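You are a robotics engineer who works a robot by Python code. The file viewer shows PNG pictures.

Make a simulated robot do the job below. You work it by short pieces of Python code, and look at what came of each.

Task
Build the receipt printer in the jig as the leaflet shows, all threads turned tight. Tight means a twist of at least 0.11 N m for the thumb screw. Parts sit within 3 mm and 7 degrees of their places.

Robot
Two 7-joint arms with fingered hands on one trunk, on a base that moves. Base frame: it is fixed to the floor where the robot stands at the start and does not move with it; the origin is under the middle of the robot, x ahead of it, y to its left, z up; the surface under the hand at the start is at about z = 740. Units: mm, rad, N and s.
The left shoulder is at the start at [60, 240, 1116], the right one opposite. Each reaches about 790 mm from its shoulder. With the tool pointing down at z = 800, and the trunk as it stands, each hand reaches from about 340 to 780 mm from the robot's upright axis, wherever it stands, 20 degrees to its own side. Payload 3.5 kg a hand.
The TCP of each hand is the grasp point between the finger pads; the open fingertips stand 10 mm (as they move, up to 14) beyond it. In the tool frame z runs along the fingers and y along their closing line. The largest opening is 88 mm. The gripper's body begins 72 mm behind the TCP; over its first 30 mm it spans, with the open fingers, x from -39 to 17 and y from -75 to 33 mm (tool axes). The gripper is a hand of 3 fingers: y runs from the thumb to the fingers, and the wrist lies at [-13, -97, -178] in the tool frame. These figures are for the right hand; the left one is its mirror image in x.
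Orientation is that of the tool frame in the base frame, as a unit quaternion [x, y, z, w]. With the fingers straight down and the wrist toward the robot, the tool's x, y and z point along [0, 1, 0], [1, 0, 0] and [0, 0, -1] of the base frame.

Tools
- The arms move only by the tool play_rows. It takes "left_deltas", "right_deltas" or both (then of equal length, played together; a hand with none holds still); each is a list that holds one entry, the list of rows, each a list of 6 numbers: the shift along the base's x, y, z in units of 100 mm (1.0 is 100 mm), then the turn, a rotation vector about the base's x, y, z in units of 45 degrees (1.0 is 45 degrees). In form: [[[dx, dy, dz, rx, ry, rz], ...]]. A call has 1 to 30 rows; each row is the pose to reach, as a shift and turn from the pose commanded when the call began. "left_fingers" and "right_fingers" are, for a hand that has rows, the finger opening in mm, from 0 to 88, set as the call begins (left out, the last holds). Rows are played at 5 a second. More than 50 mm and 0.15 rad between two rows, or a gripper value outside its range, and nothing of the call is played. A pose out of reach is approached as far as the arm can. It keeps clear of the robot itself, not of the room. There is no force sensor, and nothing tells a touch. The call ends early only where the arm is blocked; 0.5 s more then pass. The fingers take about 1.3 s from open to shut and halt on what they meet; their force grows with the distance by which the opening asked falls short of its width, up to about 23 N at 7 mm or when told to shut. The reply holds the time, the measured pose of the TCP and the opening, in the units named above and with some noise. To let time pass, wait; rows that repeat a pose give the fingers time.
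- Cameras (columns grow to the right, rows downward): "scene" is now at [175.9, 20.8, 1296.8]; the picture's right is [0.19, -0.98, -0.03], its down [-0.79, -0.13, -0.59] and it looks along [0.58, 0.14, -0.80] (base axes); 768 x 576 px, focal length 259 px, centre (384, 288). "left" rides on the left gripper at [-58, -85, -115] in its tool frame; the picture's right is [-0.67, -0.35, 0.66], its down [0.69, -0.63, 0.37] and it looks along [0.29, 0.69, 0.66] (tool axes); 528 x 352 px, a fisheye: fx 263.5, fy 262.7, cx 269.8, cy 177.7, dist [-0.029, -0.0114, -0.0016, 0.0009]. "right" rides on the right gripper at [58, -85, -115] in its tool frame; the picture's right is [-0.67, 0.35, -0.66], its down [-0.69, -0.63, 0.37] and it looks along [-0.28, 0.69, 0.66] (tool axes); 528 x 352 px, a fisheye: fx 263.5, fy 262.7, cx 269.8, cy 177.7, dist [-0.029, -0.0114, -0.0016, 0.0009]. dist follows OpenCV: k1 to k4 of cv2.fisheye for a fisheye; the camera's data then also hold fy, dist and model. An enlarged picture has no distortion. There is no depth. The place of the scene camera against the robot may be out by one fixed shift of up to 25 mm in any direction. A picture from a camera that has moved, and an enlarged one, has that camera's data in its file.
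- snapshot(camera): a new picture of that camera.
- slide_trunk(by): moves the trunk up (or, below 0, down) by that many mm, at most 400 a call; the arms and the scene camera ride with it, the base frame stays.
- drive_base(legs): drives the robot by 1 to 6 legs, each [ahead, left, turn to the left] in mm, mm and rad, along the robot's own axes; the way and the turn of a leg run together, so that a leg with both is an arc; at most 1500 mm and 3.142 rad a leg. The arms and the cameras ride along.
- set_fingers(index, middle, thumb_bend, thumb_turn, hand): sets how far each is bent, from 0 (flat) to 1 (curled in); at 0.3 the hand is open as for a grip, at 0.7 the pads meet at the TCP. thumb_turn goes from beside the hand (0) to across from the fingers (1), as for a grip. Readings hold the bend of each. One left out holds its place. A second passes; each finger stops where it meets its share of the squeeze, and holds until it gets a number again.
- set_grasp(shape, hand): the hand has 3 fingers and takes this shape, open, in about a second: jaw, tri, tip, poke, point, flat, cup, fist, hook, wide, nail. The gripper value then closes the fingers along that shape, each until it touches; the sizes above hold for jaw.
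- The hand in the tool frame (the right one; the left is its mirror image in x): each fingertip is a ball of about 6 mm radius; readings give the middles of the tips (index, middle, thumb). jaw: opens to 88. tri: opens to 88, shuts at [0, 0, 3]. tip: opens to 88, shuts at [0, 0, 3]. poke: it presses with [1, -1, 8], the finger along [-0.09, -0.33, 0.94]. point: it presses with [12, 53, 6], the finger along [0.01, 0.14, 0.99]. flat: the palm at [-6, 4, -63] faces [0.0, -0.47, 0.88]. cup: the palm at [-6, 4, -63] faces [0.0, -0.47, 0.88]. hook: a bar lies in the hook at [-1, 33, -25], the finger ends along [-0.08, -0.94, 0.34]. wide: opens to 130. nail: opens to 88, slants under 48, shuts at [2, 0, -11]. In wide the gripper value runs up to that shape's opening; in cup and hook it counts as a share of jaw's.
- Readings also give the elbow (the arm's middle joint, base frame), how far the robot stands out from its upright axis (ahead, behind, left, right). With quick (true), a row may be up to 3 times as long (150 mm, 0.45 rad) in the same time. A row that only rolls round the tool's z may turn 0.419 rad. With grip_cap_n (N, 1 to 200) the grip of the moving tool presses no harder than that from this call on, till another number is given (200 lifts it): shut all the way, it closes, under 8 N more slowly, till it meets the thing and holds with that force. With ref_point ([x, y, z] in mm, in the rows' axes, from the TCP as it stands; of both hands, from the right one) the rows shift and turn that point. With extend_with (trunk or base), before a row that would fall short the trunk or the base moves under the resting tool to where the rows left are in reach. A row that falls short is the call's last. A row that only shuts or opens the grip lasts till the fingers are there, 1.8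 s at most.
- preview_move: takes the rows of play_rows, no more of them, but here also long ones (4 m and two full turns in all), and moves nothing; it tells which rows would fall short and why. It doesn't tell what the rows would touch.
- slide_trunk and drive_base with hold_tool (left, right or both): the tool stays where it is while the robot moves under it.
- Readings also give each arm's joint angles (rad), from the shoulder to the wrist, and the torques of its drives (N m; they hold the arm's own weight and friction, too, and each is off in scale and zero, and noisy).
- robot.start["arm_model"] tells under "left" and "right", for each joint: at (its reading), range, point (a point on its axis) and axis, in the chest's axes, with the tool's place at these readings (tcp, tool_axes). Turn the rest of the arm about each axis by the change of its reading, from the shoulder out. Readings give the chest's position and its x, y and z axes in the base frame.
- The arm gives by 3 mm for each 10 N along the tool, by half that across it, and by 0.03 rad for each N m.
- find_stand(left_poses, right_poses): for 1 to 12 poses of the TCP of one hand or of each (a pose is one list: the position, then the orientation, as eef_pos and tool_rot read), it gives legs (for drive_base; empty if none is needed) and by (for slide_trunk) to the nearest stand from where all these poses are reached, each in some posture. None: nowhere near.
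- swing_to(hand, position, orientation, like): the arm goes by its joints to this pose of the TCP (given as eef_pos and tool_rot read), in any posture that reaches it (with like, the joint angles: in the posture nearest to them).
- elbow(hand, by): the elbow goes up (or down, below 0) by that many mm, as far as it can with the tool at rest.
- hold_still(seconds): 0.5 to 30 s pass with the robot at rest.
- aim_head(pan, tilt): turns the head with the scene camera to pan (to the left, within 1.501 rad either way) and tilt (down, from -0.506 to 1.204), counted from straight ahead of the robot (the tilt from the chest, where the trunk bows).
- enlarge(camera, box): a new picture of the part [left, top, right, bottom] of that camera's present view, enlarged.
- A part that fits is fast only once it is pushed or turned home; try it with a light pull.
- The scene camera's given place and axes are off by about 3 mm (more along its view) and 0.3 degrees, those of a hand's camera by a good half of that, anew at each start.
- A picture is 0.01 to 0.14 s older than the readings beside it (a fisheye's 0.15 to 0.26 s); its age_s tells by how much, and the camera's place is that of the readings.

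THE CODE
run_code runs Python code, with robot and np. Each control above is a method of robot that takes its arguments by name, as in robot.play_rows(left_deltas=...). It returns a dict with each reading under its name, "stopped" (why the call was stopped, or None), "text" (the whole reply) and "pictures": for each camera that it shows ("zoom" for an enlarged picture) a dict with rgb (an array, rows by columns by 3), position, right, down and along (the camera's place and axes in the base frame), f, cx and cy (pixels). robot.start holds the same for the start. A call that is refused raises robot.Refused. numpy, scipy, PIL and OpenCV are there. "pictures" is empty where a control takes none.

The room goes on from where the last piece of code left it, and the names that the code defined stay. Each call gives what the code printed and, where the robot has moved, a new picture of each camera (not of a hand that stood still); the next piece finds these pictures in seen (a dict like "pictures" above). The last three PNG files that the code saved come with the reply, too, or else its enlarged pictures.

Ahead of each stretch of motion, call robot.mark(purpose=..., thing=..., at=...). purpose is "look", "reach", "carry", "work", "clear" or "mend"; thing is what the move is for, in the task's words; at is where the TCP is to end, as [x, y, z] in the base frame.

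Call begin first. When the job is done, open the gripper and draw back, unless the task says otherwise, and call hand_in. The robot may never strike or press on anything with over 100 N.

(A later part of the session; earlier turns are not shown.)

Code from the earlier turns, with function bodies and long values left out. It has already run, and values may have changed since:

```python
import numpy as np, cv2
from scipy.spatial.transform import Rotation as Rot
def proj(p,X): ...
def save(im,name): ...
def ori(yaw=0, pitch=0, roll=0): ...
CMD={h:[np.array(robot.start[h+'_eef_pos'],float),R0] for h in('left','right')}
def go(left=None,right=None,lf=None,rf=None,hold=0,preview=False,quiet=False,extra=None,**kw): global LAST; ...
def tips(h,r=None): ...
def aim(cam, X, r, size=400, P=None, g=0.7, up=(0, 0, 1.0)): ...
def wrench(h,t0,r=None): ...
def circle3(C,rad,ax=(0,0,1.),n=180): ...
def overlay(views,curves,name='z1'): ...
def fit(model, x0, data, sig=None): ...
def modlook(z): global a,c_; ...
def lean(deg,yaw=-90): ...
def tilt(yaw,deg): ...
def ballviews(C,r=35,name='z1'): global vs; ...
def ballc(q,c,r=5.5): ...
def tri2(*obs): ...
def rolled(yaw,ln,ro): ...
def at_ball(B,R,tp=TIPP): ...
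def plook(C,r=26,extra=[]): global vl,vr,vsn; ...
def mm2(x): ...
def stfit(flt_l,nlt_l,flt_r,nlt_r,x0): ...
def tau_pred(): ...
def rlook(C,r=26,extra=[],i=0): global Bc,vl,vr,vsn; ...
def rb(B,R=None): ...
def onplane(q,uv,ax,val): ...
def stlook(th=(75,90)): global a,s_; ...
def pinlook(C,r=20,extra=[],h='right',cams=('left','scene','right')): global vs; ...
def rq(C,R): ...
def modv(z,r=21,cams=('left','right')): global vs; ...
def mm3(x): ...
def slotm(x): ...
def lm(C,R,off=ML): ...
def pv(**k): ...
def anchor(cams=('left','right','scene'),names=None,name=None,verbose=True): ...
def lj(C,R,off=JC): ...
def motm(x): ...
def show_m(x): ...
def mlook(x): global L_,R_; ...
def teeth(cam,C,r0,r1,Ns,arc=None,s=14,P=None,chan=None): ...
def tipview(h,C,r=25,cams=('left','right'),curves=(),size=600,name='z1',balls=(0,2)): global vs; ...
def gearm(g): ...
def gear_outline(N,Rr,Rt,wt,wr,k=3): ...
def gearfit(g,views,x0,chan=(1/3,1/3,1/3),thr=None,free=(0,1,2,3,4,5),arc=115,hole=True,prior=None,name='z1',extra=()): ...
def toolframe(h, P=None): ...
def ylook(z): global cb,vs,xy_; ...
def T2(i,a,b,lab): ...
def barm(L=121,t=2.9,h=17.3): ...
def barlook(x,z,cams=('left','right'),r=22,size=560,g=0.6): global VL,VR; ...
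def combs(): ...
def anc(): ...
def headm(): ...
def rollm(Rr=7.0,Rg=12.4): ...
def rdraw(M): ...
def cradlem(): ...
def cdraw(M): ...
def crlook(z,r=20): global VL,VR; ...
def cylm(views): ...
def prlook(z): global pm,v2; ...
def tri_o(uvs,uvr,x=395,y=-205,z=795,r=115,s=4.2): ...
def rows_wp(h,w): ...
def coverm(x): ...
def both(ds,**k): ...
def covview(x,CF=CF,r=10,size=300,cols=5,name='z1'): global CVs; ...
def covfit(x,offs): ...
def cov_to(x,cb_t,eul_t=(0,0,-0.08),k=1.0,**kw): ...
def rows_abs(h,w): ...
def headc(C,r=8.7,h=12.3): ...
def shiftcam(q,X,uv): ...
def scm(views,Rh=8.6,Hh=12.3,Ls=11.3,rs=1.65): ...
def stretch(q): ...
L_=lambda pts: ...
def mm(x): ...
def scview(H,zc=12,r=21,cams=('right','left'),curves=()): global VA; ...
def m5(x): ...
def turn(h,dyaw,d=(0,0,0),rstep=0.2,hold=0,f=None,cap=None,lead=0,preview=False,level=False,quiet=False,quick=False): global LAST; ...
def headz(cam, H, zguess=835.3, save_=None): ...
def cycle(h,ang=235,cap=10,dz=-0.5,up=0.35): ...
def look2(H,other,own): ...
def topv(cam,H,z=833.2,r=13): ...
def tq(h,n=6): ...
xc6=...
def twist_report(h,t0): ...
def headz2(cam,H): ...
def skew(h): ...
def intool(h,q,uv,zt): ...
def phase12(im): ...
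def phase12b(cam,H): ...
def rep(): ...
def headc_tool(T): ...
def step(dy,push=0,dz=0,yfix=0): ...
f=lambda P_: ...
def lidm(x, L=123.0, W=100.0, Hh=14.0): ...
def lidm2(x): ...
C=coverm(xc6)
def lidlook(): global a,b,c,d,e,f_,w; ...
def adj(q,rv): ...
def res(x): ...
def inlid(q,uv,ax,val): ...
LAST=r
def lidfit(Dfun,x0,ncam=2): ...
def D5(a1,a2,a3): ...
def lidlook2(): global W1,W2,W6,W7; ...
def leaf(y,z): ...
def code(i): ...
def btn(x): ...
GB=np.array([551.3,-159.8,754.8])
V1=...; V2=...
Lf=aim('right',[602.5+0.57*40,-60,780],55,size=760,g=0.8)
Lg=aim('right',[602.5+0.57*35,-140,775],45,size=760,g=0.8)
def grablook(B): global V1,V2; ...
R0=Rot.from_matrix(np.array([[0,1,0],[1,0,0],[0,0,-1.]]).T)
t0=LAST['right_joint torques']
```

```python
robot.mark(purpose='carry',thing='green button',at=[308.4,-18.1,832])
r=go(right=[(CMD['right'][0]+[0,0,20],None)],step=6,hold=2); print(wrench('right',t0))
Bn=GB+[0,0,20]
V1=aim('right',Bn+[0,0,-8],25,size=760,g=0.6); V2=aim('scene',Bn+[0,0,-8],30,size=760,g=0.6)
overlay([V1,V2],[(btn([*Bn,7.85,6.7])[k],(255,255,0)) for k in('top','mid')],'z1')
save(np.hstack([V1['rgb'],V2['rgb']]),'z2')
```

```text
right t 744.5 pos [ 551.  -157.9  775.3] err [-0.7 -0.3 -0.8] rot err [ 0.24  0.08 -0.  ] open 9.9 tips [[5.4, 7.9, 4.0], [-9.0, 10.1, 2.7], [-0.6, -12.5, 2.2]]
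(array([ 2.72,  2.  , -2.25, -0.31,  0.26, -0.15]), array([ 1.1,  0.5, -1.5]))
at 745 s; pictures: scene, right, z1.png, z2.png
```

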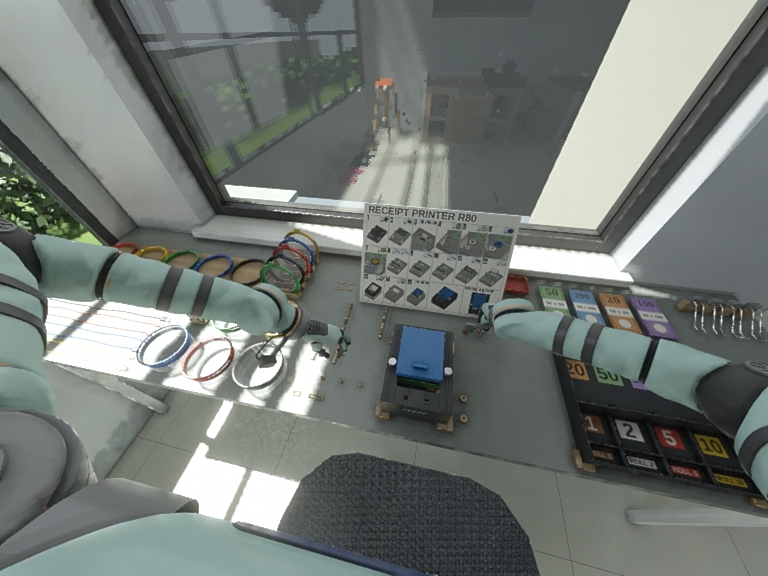

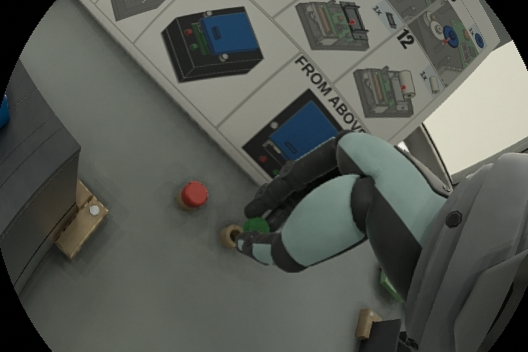

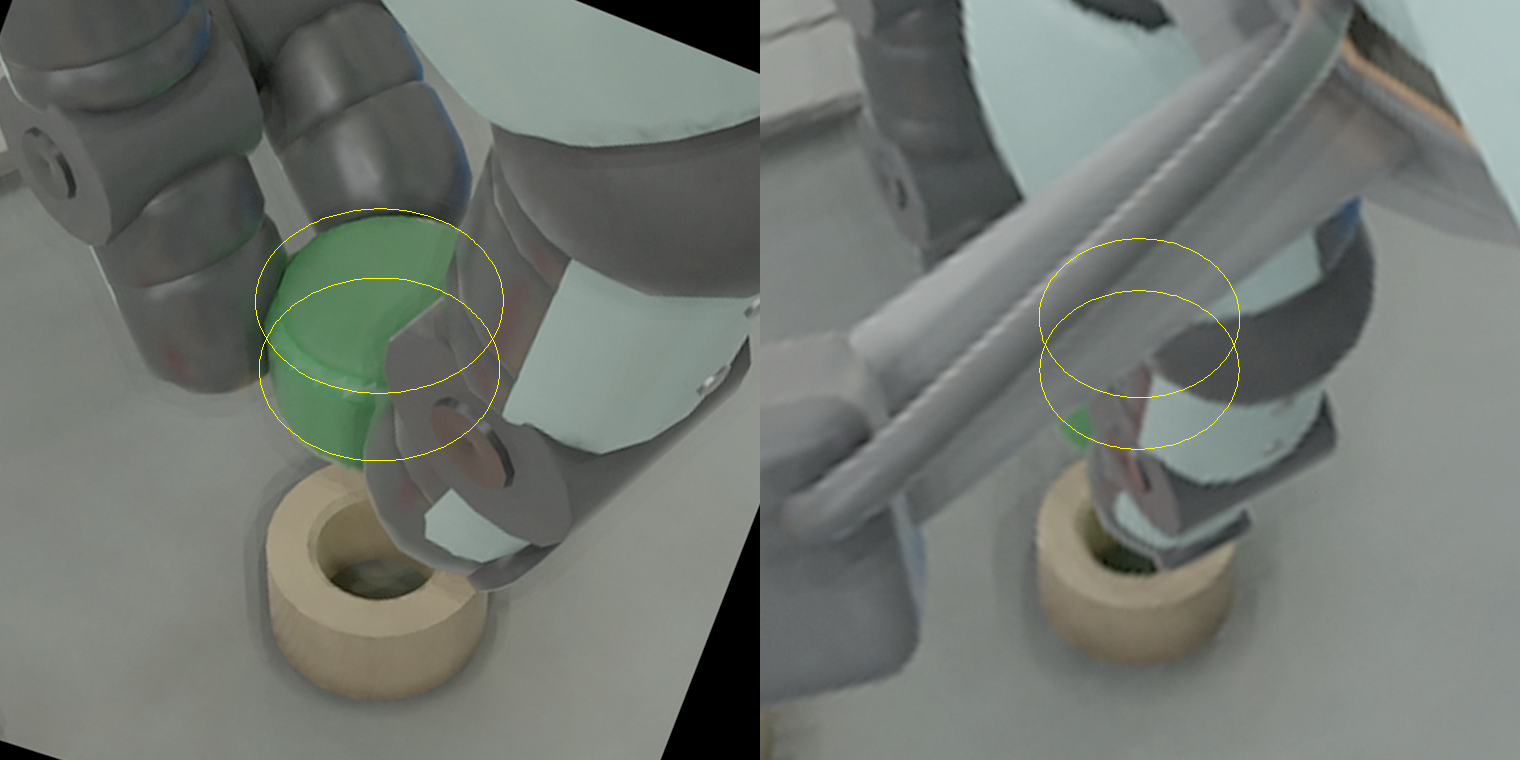

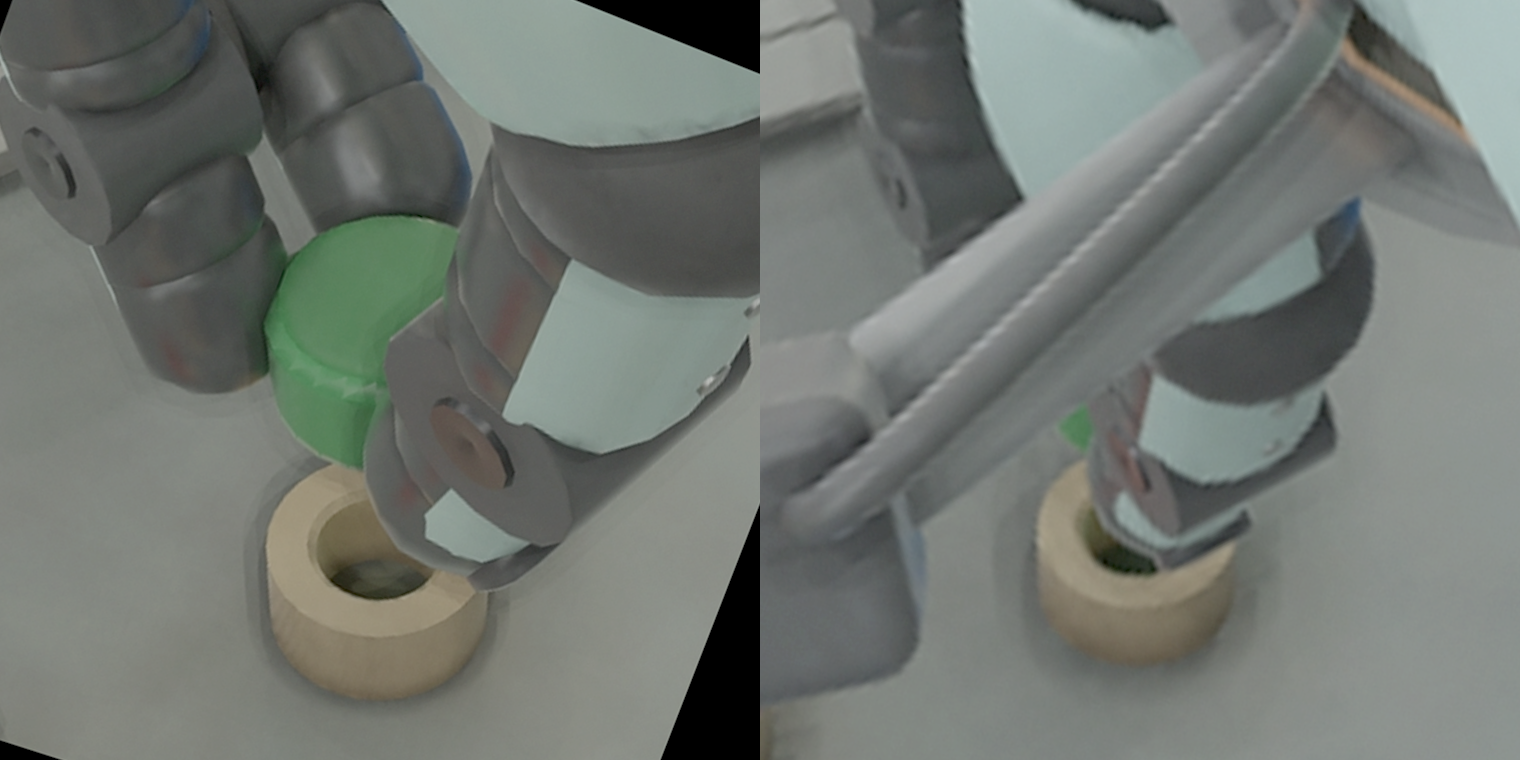

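```python
HR=C['bR'].copy(); HL=C['bL'].copy(); print(HR,HL)
hv=HR+[0,0,19.5]-ori(0).apply([-2.6,-0.5,0.8])
wp=[((540,-156,850),ori(0)),((330,-62,864),ori(0)),(hv+[0,0,14],ori(0)),(hv,ori(0))]
if pv(right=wp,blend=16,step=36):
    go(right=wp,blend=16,step=36,hold=2)
    t0=LAST['right_joint torques']
def holelook(H,z=8,r=24,cams=('left','right'),size=760,name='z1',curves=()):
    global U
    U=[aim(c_,H+[0,0,z],r,size=size,g=0.55) for c_ in cams]
    overlay(U,[(C['bRq'],(255,0,0)),(C['bLq'],(255,0,0)),(C['wF'],(255,0,0))]+list(curves),name)
holelook(HR,z=10,r=27)
save(np.hstack([v['rgb'] for v in U]),'z2')
```

```text
[308.36936322 -20.3839491  820.9       ] [308.43079879  23.61600801 820.9       ]
every row is in reach
right t 747.5 pos [307.4 -18.4 841.1] err [-1.5 -0.6 -0.1] rot err [0.08 0.08 0.  ] open 10.0 tips [[5.4, 7.9, 4.0], [-9.9, 9.8, 2.4], [-0.6, -12.5, 2.2]]
at 747 s; pictures: scene, right, z1.png, z2.png
```

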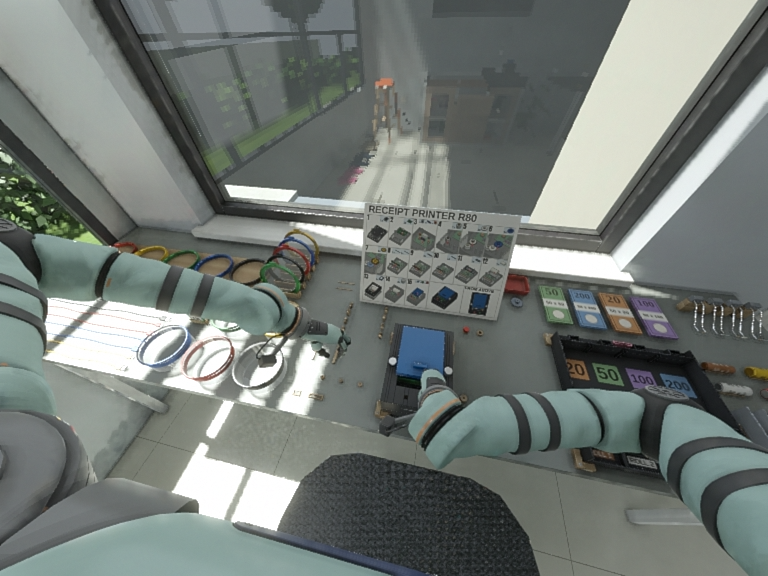

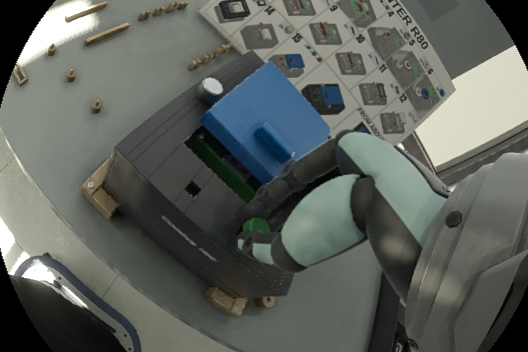

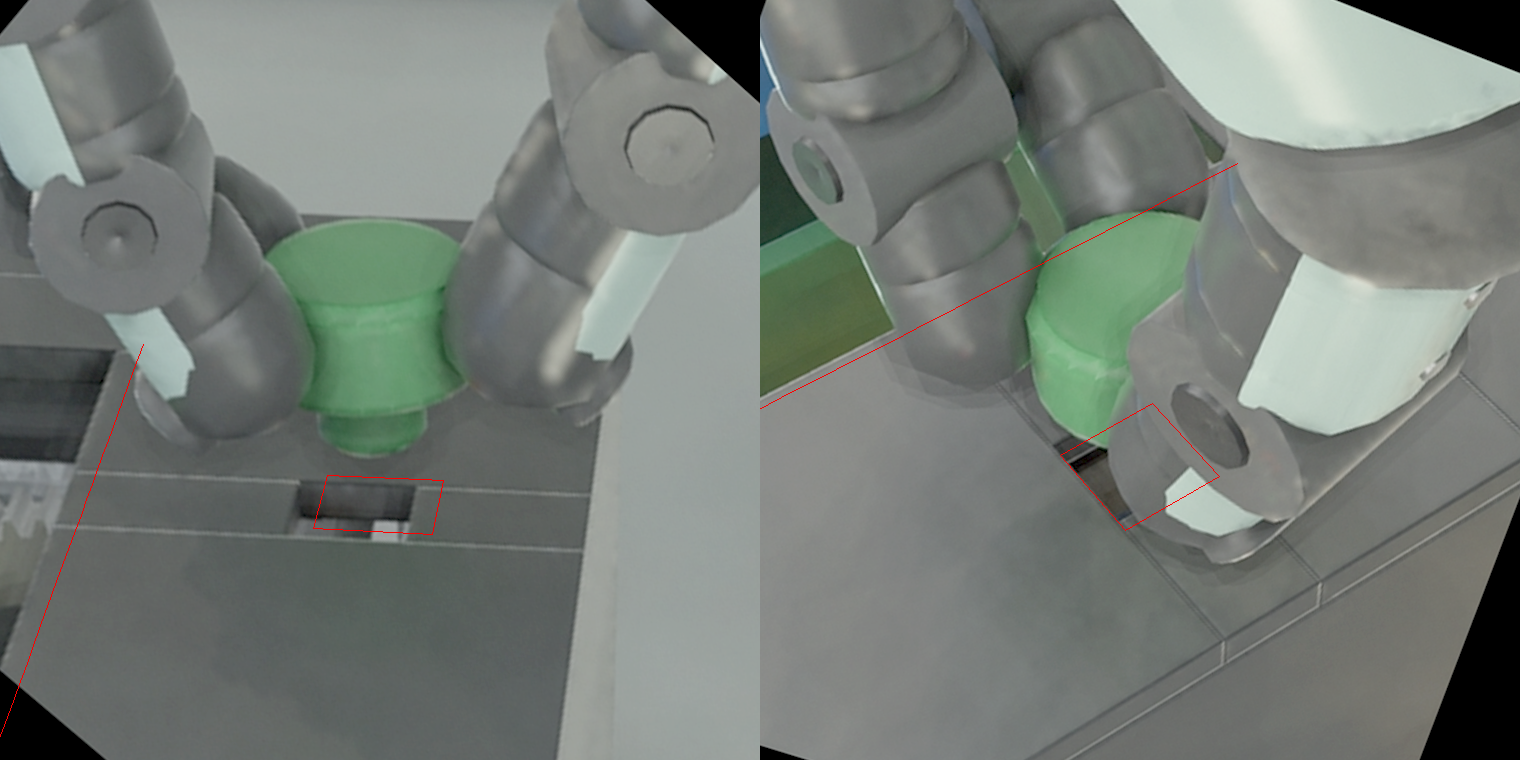

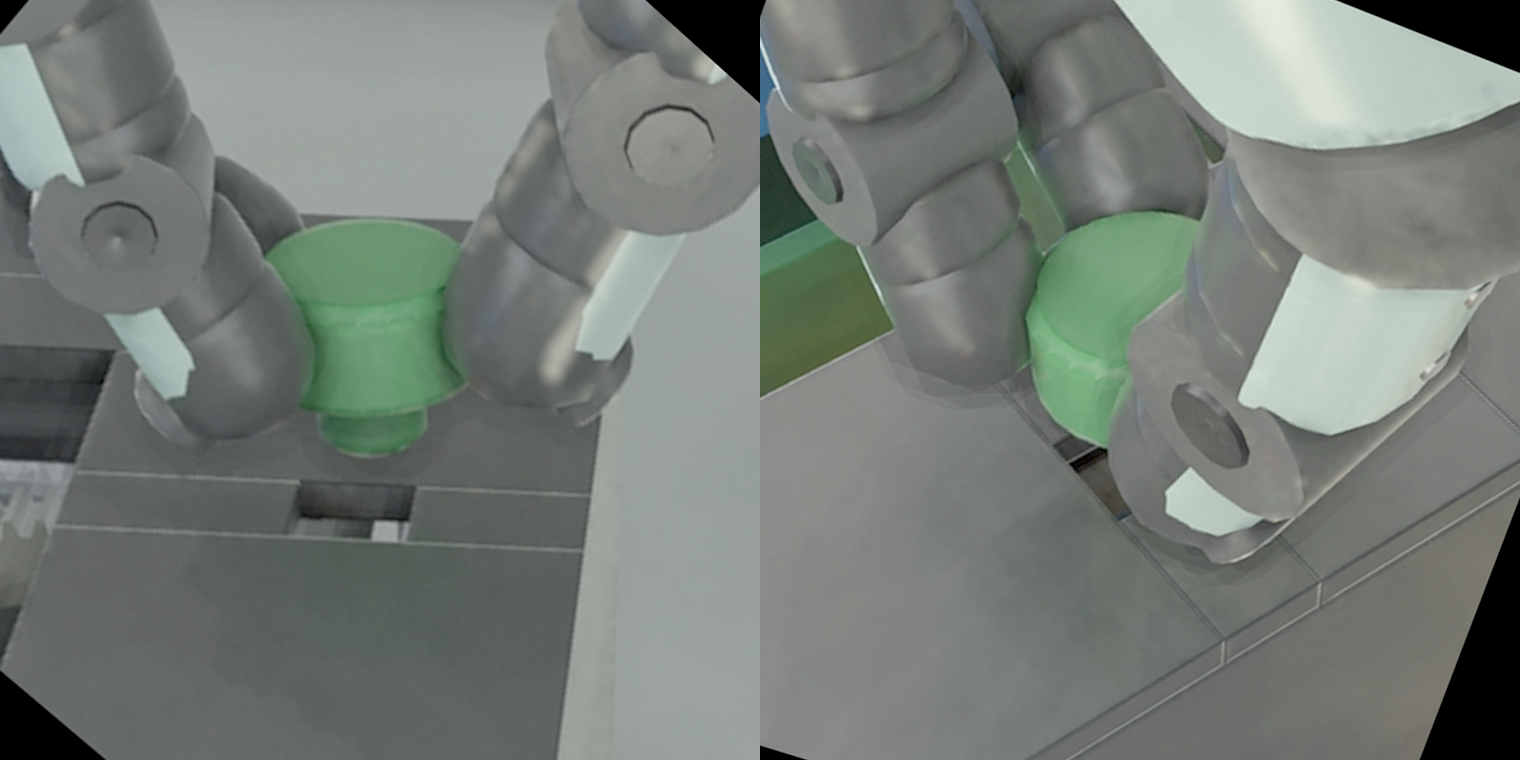

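```python
def bm(x,Rc=7.85,Hc=7.0,Ls=5.8,rs=3.85):
    T=np.array(x[:3]); a=Rot.from_euler('xy',x[3:5],degrees=True).apply([0,0,1.])
    d=dict(topi=circle3(T,Rc-1.0,a),top=circle3(T-a*0.9,Rc,a),mid=circle3(T-a*(Hc-0.3),Rc,a),s1=circle3(T-a*(Hc+Ls-1.0),rs,a),s2=circle3(T-a*(Hc+Ls),rs-1.0,a),tip=T-a*(Hc+Ls),T=T,a=a)
    d['curves']=[(d[k],(255,255,0)) for k in('topi','top','mid','s1','s2')]; return d
q=C['bRq']; print(q[:4].round(1))
shiftcam(U[0],HR,np.mean([(300,481),(416,486),(407,543),(287,536)],0))
shiftcam(U[1],(q[0]+q[3])/2,((293+361)/2,(447+522)/2))
xb=fit(bm,[307,-21,840,0,0],[(U[0],'topi',[(370,221),(300,233),(440,233),(370,305),(420,296)]),(U[0],'mid',[(370,415),(305,407),(465,384),(430,404)]),(U[0],'s1',[(318,425),(427,420)]),(U[0],'s2',[(372,457)]),
  (U[1],'top',[(267,320),(290,250)]),(U[1],'topi',[(385,212),(330,228),(435,222),(300,330),(350,365)]),(U[1],'mid',[(272,385),(300,425),(345,447)])])
Mb=bm(xb); print('tip',Mb['tip'].round(2),'hole',HR.round(2))
overlay(U,Mb['curves']+[(q,(255,0,0))],'z1')
```

```text
[[312.6 -16.1 820.9]
 [312.6 -24.6 820.9]
 [304.1 -24.6 820.9]
 [304.1 -16.1 820.9]]
cam shift [-1.95  0.5 ]
cam shift [-0.4  -0.57]
fit [307.39 -20.1  840.5   -1.92   1.42] res px [ 2.  3.  3. -4. -4. 13. 12.  8. 11.  1.  4. 11. -2.  0.  6.  1.  6. -9. -1.  3.  6.  7.]
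tip [307.07 -20.53 827.71] hole [308.37 -20.38 820.9 ]
at 747 s; pictures: z1.png
```

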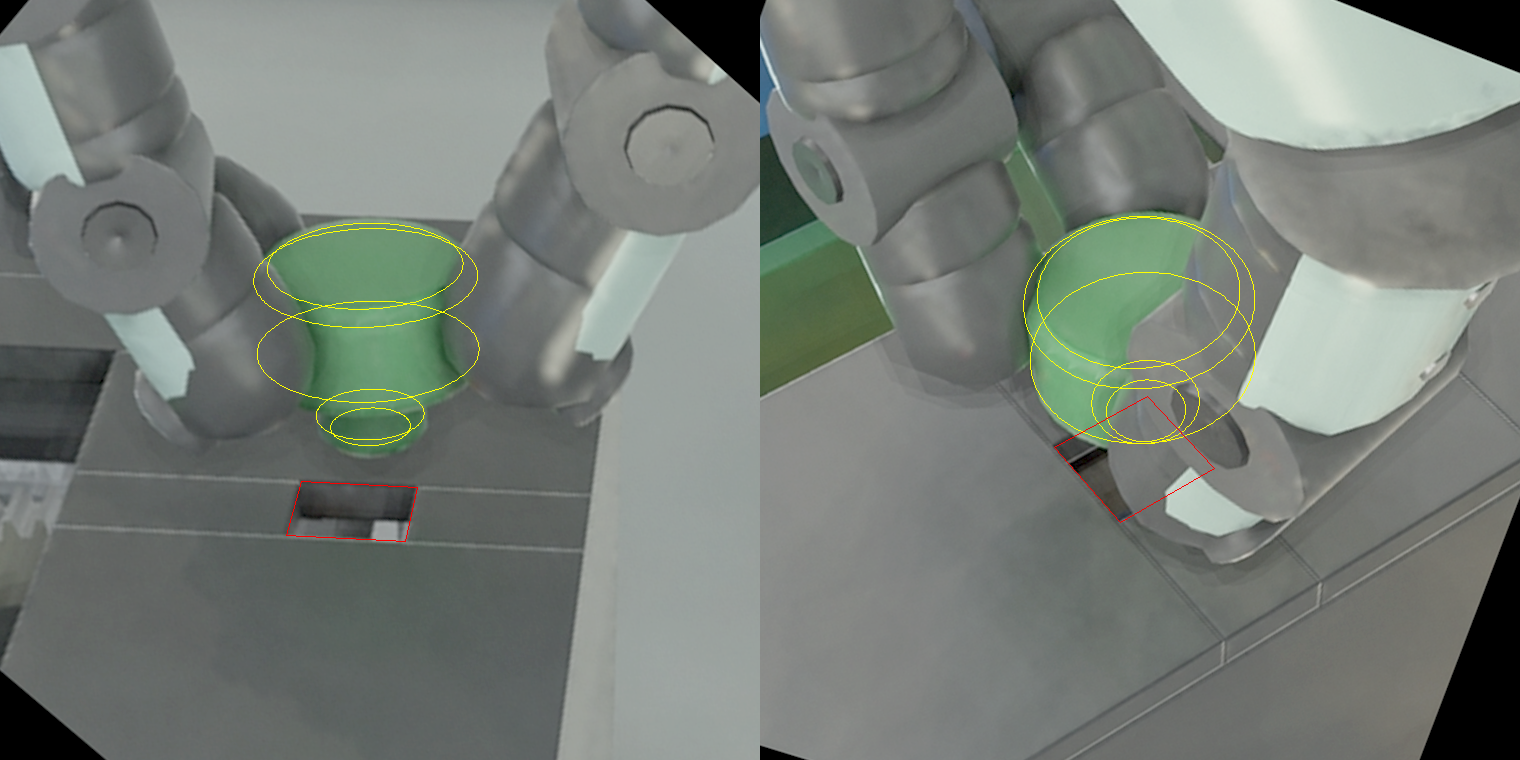

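```python
DB=[(U[0],'topi',[(370,221),(300,233),(440,233),(370,305),(420,296)]),(U[0],'mid',[(370,415),(305,407),(465,384),(430,404)]),(U[0],'s1',[(318,425),(427,420)]),(U[0],'s2',[(372,457)]),
  (U[1],'top',[(267,320),(290,250)]),(U[1],'topi',[(385,212),(330,228),(435,222),(300,330),(350,365)]),(U[1],'mid',[(272,385),(300,425),(345,447)])]
xb=fit(lambda x:bm(x[:5],x[5],x[6],x[7]),[307,-21,840,0,0,7.9,8,6],DB)
BS=tuple(xb[5:]); Mb=bm(xb[:5],*BS); print('tip',Mb['tip'].round(2),'hole',HR.round(2))
overlay(U,Mb['curves']+[(q,(255,0,0))],'z1')
```

```text
fit [307.47 -20.55 840.52  -0.76   2.26   8.07   8.1    5.73] res px [ 0.  1. -1. -0. -1.  1. -0. -3.  0.  1.  1.  1.  1. -1.  2. -2.  0. -5.  3.  2.  0. -1.]
tip [306.93 -20.73 826.7 ] hole [308.37 -20.38 820.9 ]
at 747 s; pictures: z1.png
```

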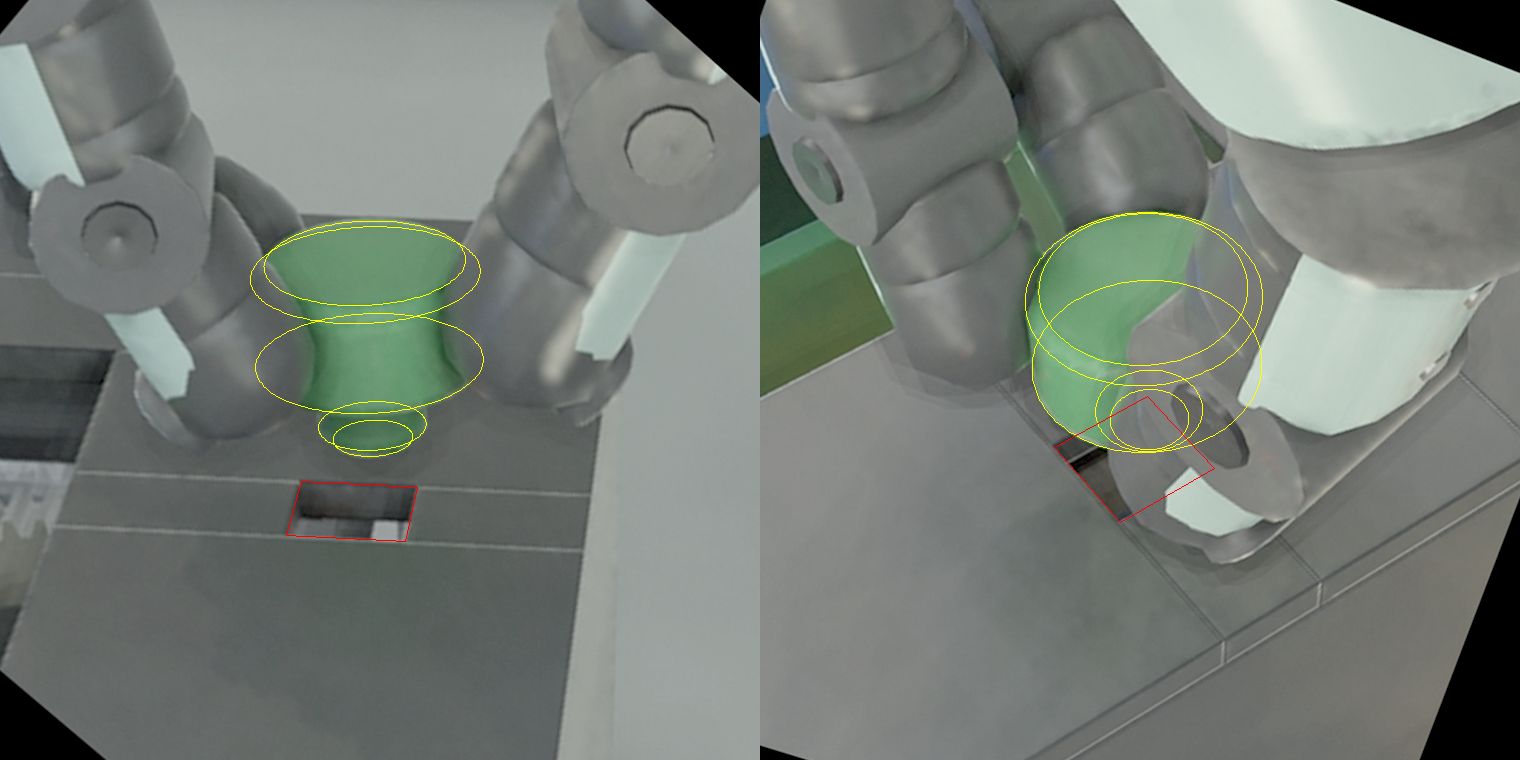

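```python
r=go(right=[(CMD['right'][0]+[0.9,0.25,-4.4],None)],step=2.2,ease=False,hold=2); print(wrench('right',t0))
holelook(HR,z=8,r=27,curves=bm([HR[0]+0.5,HR[1]+0.2,836,-0.76,2.26],*BS)['curves'])
save(np.hstack([v['rgb'] for v in U]),'z2')
```

```text
right t 748.5 pos [308.6 -17.8 837.5] err [-1.2 -0.3  0.7] rot err [ 0.16  0.   -0.  ] open 10.0 tips [[5.4, 7.9, 4.0], [-9.9, 9.8, 2.4], [-0.6, -12.5, 2.2]]
(array([-1.01, -2.19,  0.39,  0.41, -0.21,  0.14]), array([-0.2, -0.3,  0.7]))
at 749 s; pictures: scene, right, z1.png, z2.png
```

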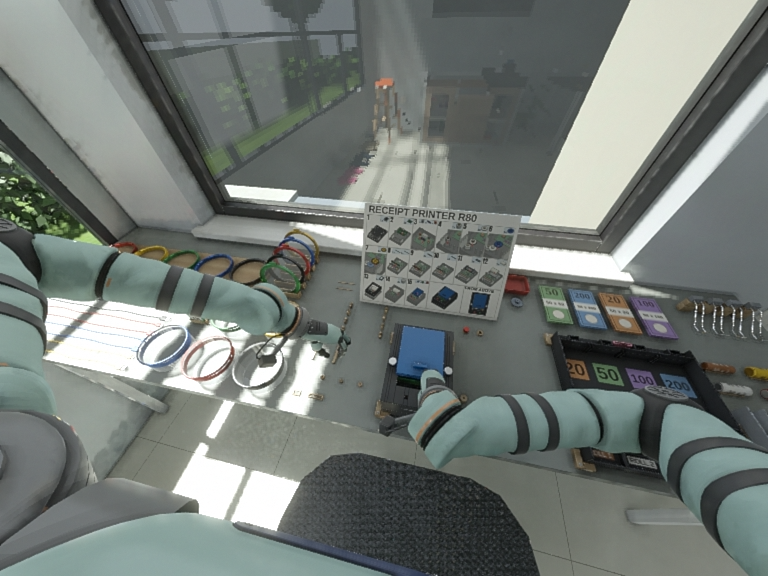

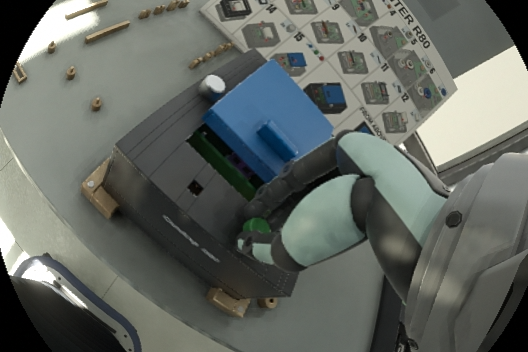

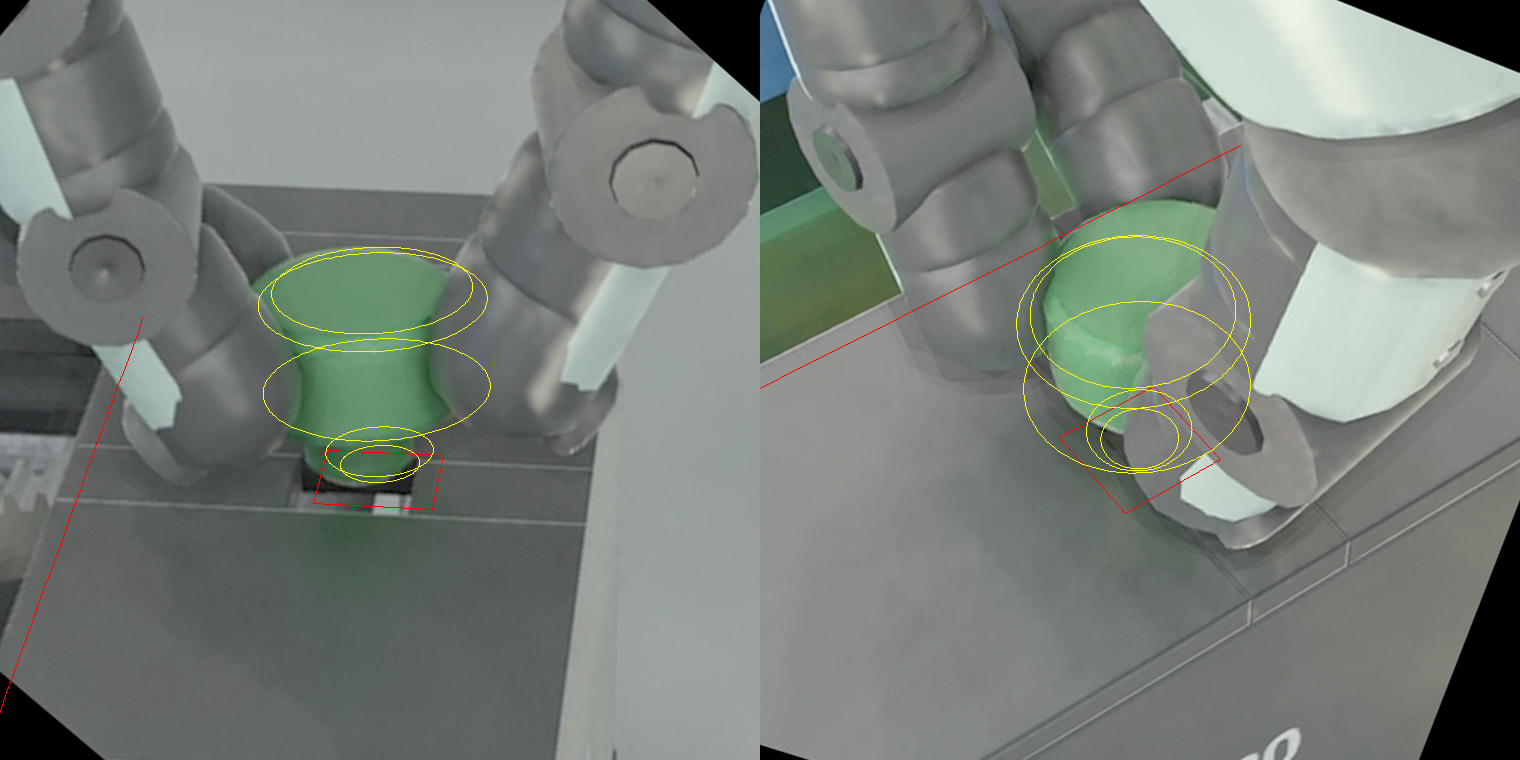

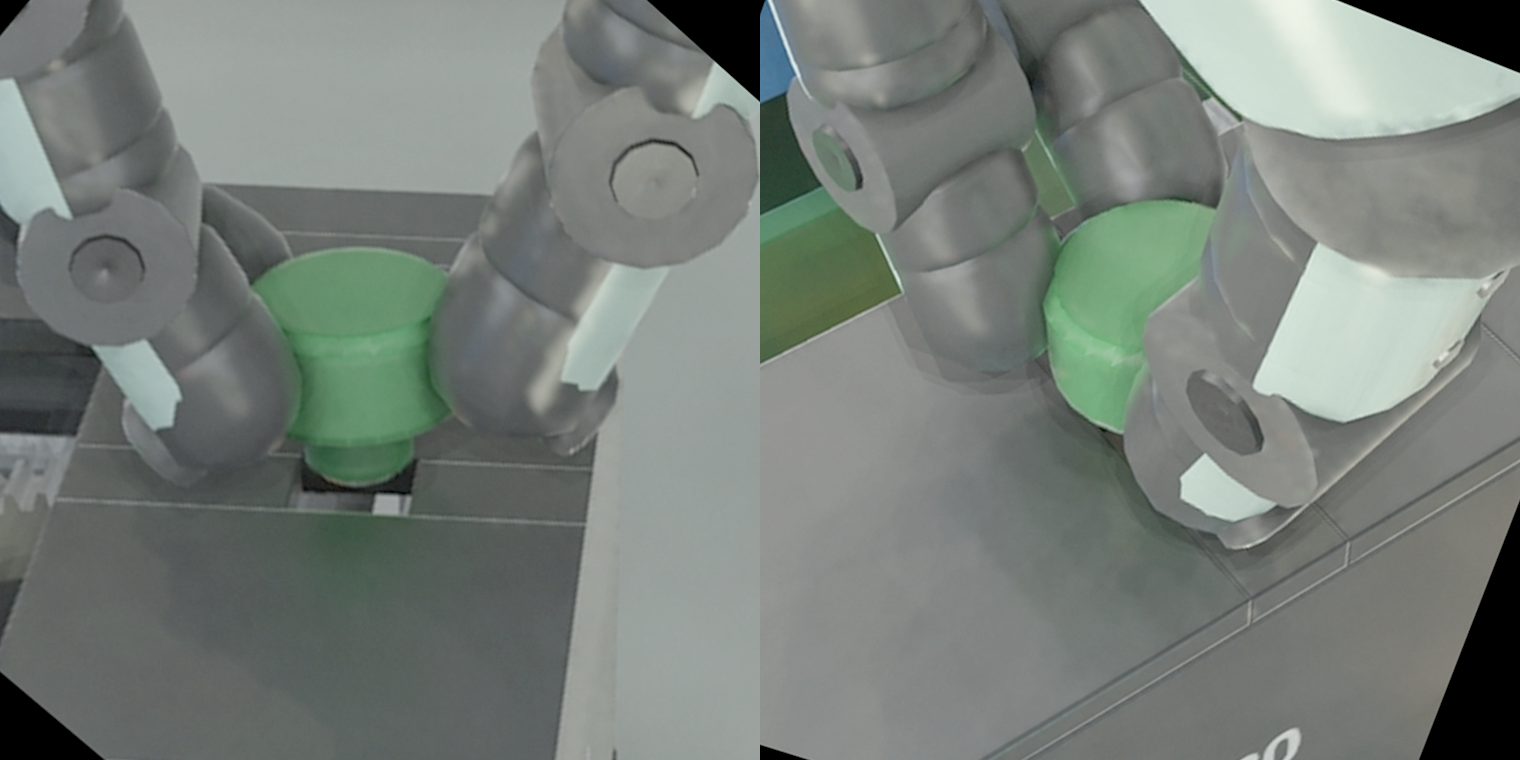

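```python
Rc_=Rot.from_euler('z',xc6[5],degrees=True)
def cp(a,b): return np.array(xc6[:3])+Rc_.apply([a,b,0])
shiftcam(U[0],HR,(354.7,485))
shiftcam(U[1],(cp(-100,-22+4.25)+cp(-100,-22-4.25))/2,((490+588)/2,(598+541)/2))
print(proj(U[1],cp(-100,-17.75)),proj(U[1],cp(-87.35,-17.75)),proj(U[1],cp(-62,0)))
DB=[(U[0],'topi',[(357,249),(287,261),(427,261),(357,333),(407,324)]),(U[0],'mid',[(357,445),(292,436),(452,413),(417,433)]),(U[0],'s1',[(305,453),(414,448)]),(U[0],'s2',[(359,486)]),
  (U[1],'top',[(284,305),(305,240)]),(U[1],'topi',[(405,200),(350,214),(452,208),(320,315),(370,350)]),(U[1],'mid',[(290,370),(318,408),(362,430)])]
xb=fit(lambda x:bm(x[:5],*BS),[308,-20.5,836,-0.76,2.26],DB)
Mb=bm(xb[:5],*BS); print('tip',Mb['tip'].round(2),'hole',HR.round(2))
overlay(U,Mb['curves']+[(q,(255,0,0)),(C['wF'],(255,0,0)),(C['Ft'],(255,0,0))],'z1')
```

```text
cam shift [-1.78  0.39]
cam shift [ 1.44 -2.47]
[490.29971848 598.49048624] [385.11505248 479.24187333] [ -3.17283864 366.9910974 ]
fit [308.63 -20.55 836.15  -0.57   2.54] res px [ 0.  1. -0. -2. -1.  3. -0. -1.  1.  1.  1.  2.  3. -1.  1. -2.  2. -6.  4.  2. -0. -1.]
tip [308.01 -20.69 822.33] hole [308.37 -20.38 820.9 ]
at 749 s; pictures: z1.png
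```

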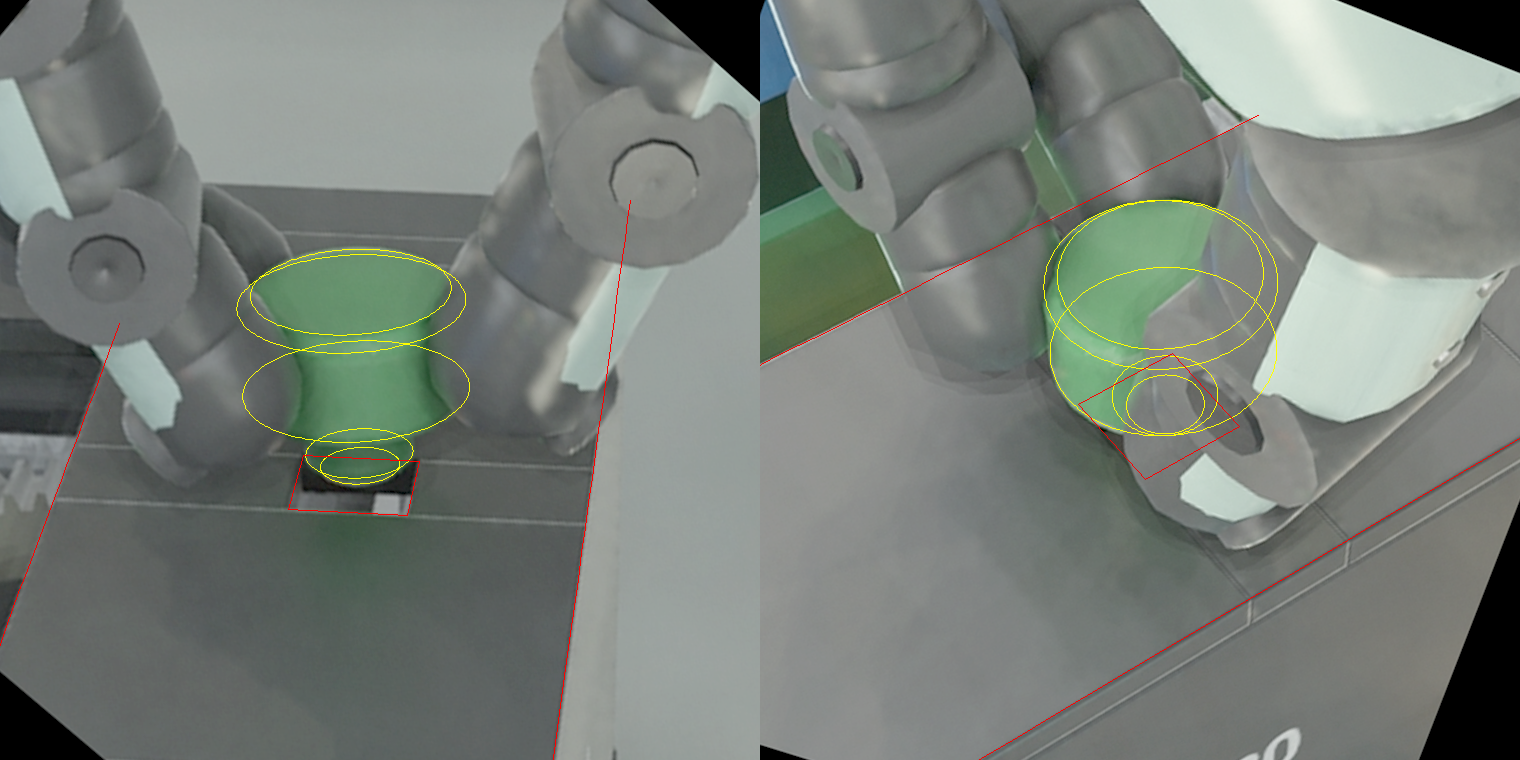

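```python
t0=LAST['right_joint torques']
r=go(right=[(CMD['right'][0]+[0.35,0.3,-1],None),(CMD['right'][0]+[0.35,0.3,-5.0],None)],step=1.7,blend=0,ease=False,hold=2); print(wrench('right',t0))
holelook(HR,z=6,r=27)
save(np.hstack([v['rgb'] for v in U]),'z1')
```

```text
right t 749.8 pos [309.1 -16.8 831.7] err [-1.   0.4 -0.1] rot err [0.08 0.08 0.  ] open 10.4 tips [[4.9, 7.5, 3.5], [-9.9, 9.8, 2.4], [-0.6, -12.5, 2.2]]
(array([ 0.44, -3.07,  1.13,  0.21,  0.34,  0.15]), array([-0.8, -1.9,  0.4]))
at 750 s; pictures: scene, right, z1.png
```

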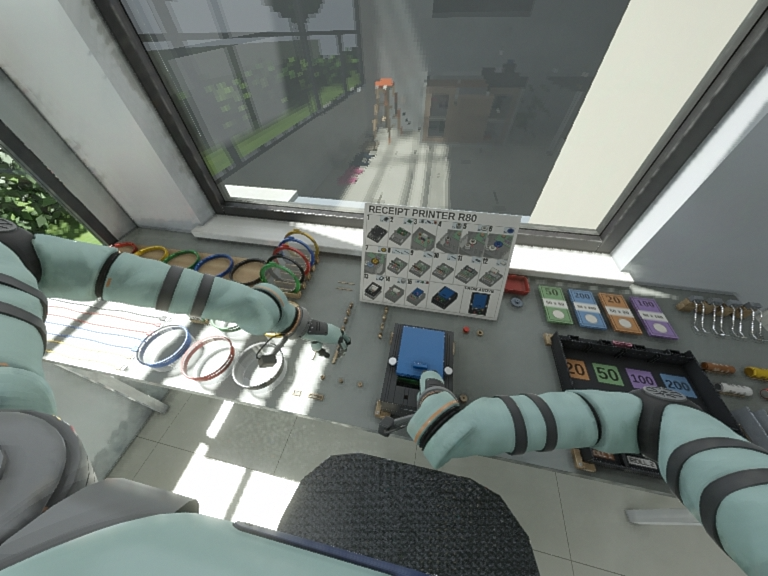

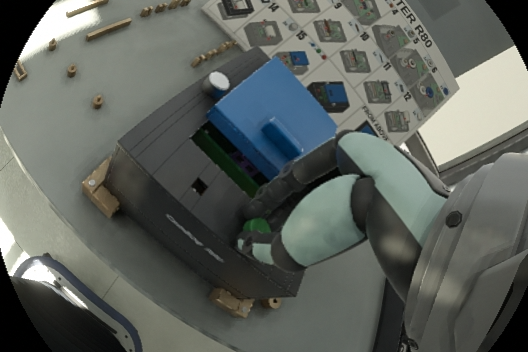

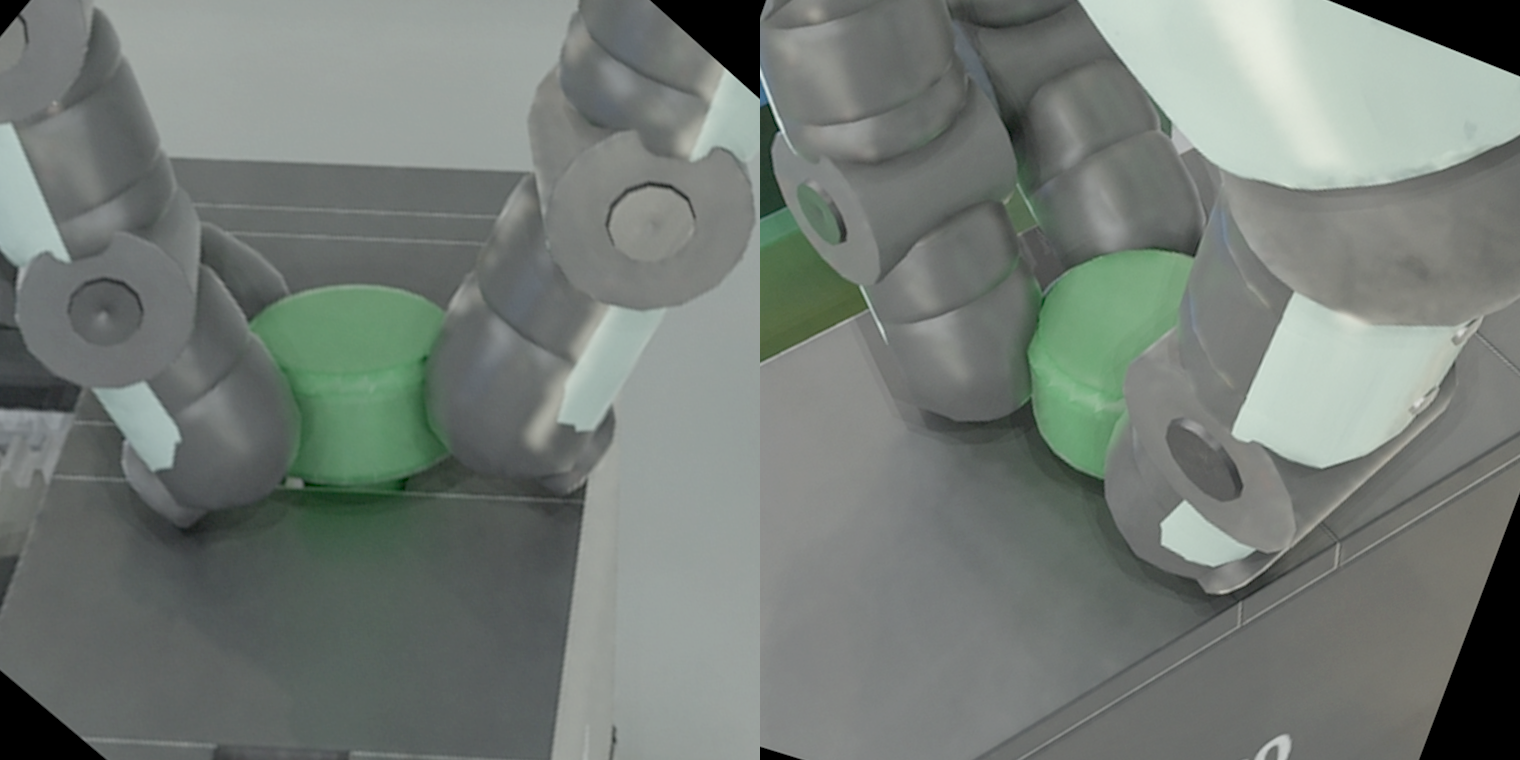

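```python
robot.mark(purpose='clear',thing='green button',at=[float(v) for v in CMD['right'][0]])
r=go(right=[(CMD['right'][0]+[0,-0.2,0.3],None)],n=1,ease=False,hold=2,rf=17)
holelook(HR,z=6,r=27)
save(np.hstack([v['rgb'] for v in U]),'z1')
```

```text
right t 751.7 pos [309.2 -17.1 831.4] err [-0.9  0.3 -0.7] rot err [0.08 0.08 0.  ] open 16.3 tips [[6.2, 12.6, 3.1], [-10.0, 12.6, 2.9], [0.1, -13.8, 2.3]]
at 752 s; pictures: scene, right, z1.png
```

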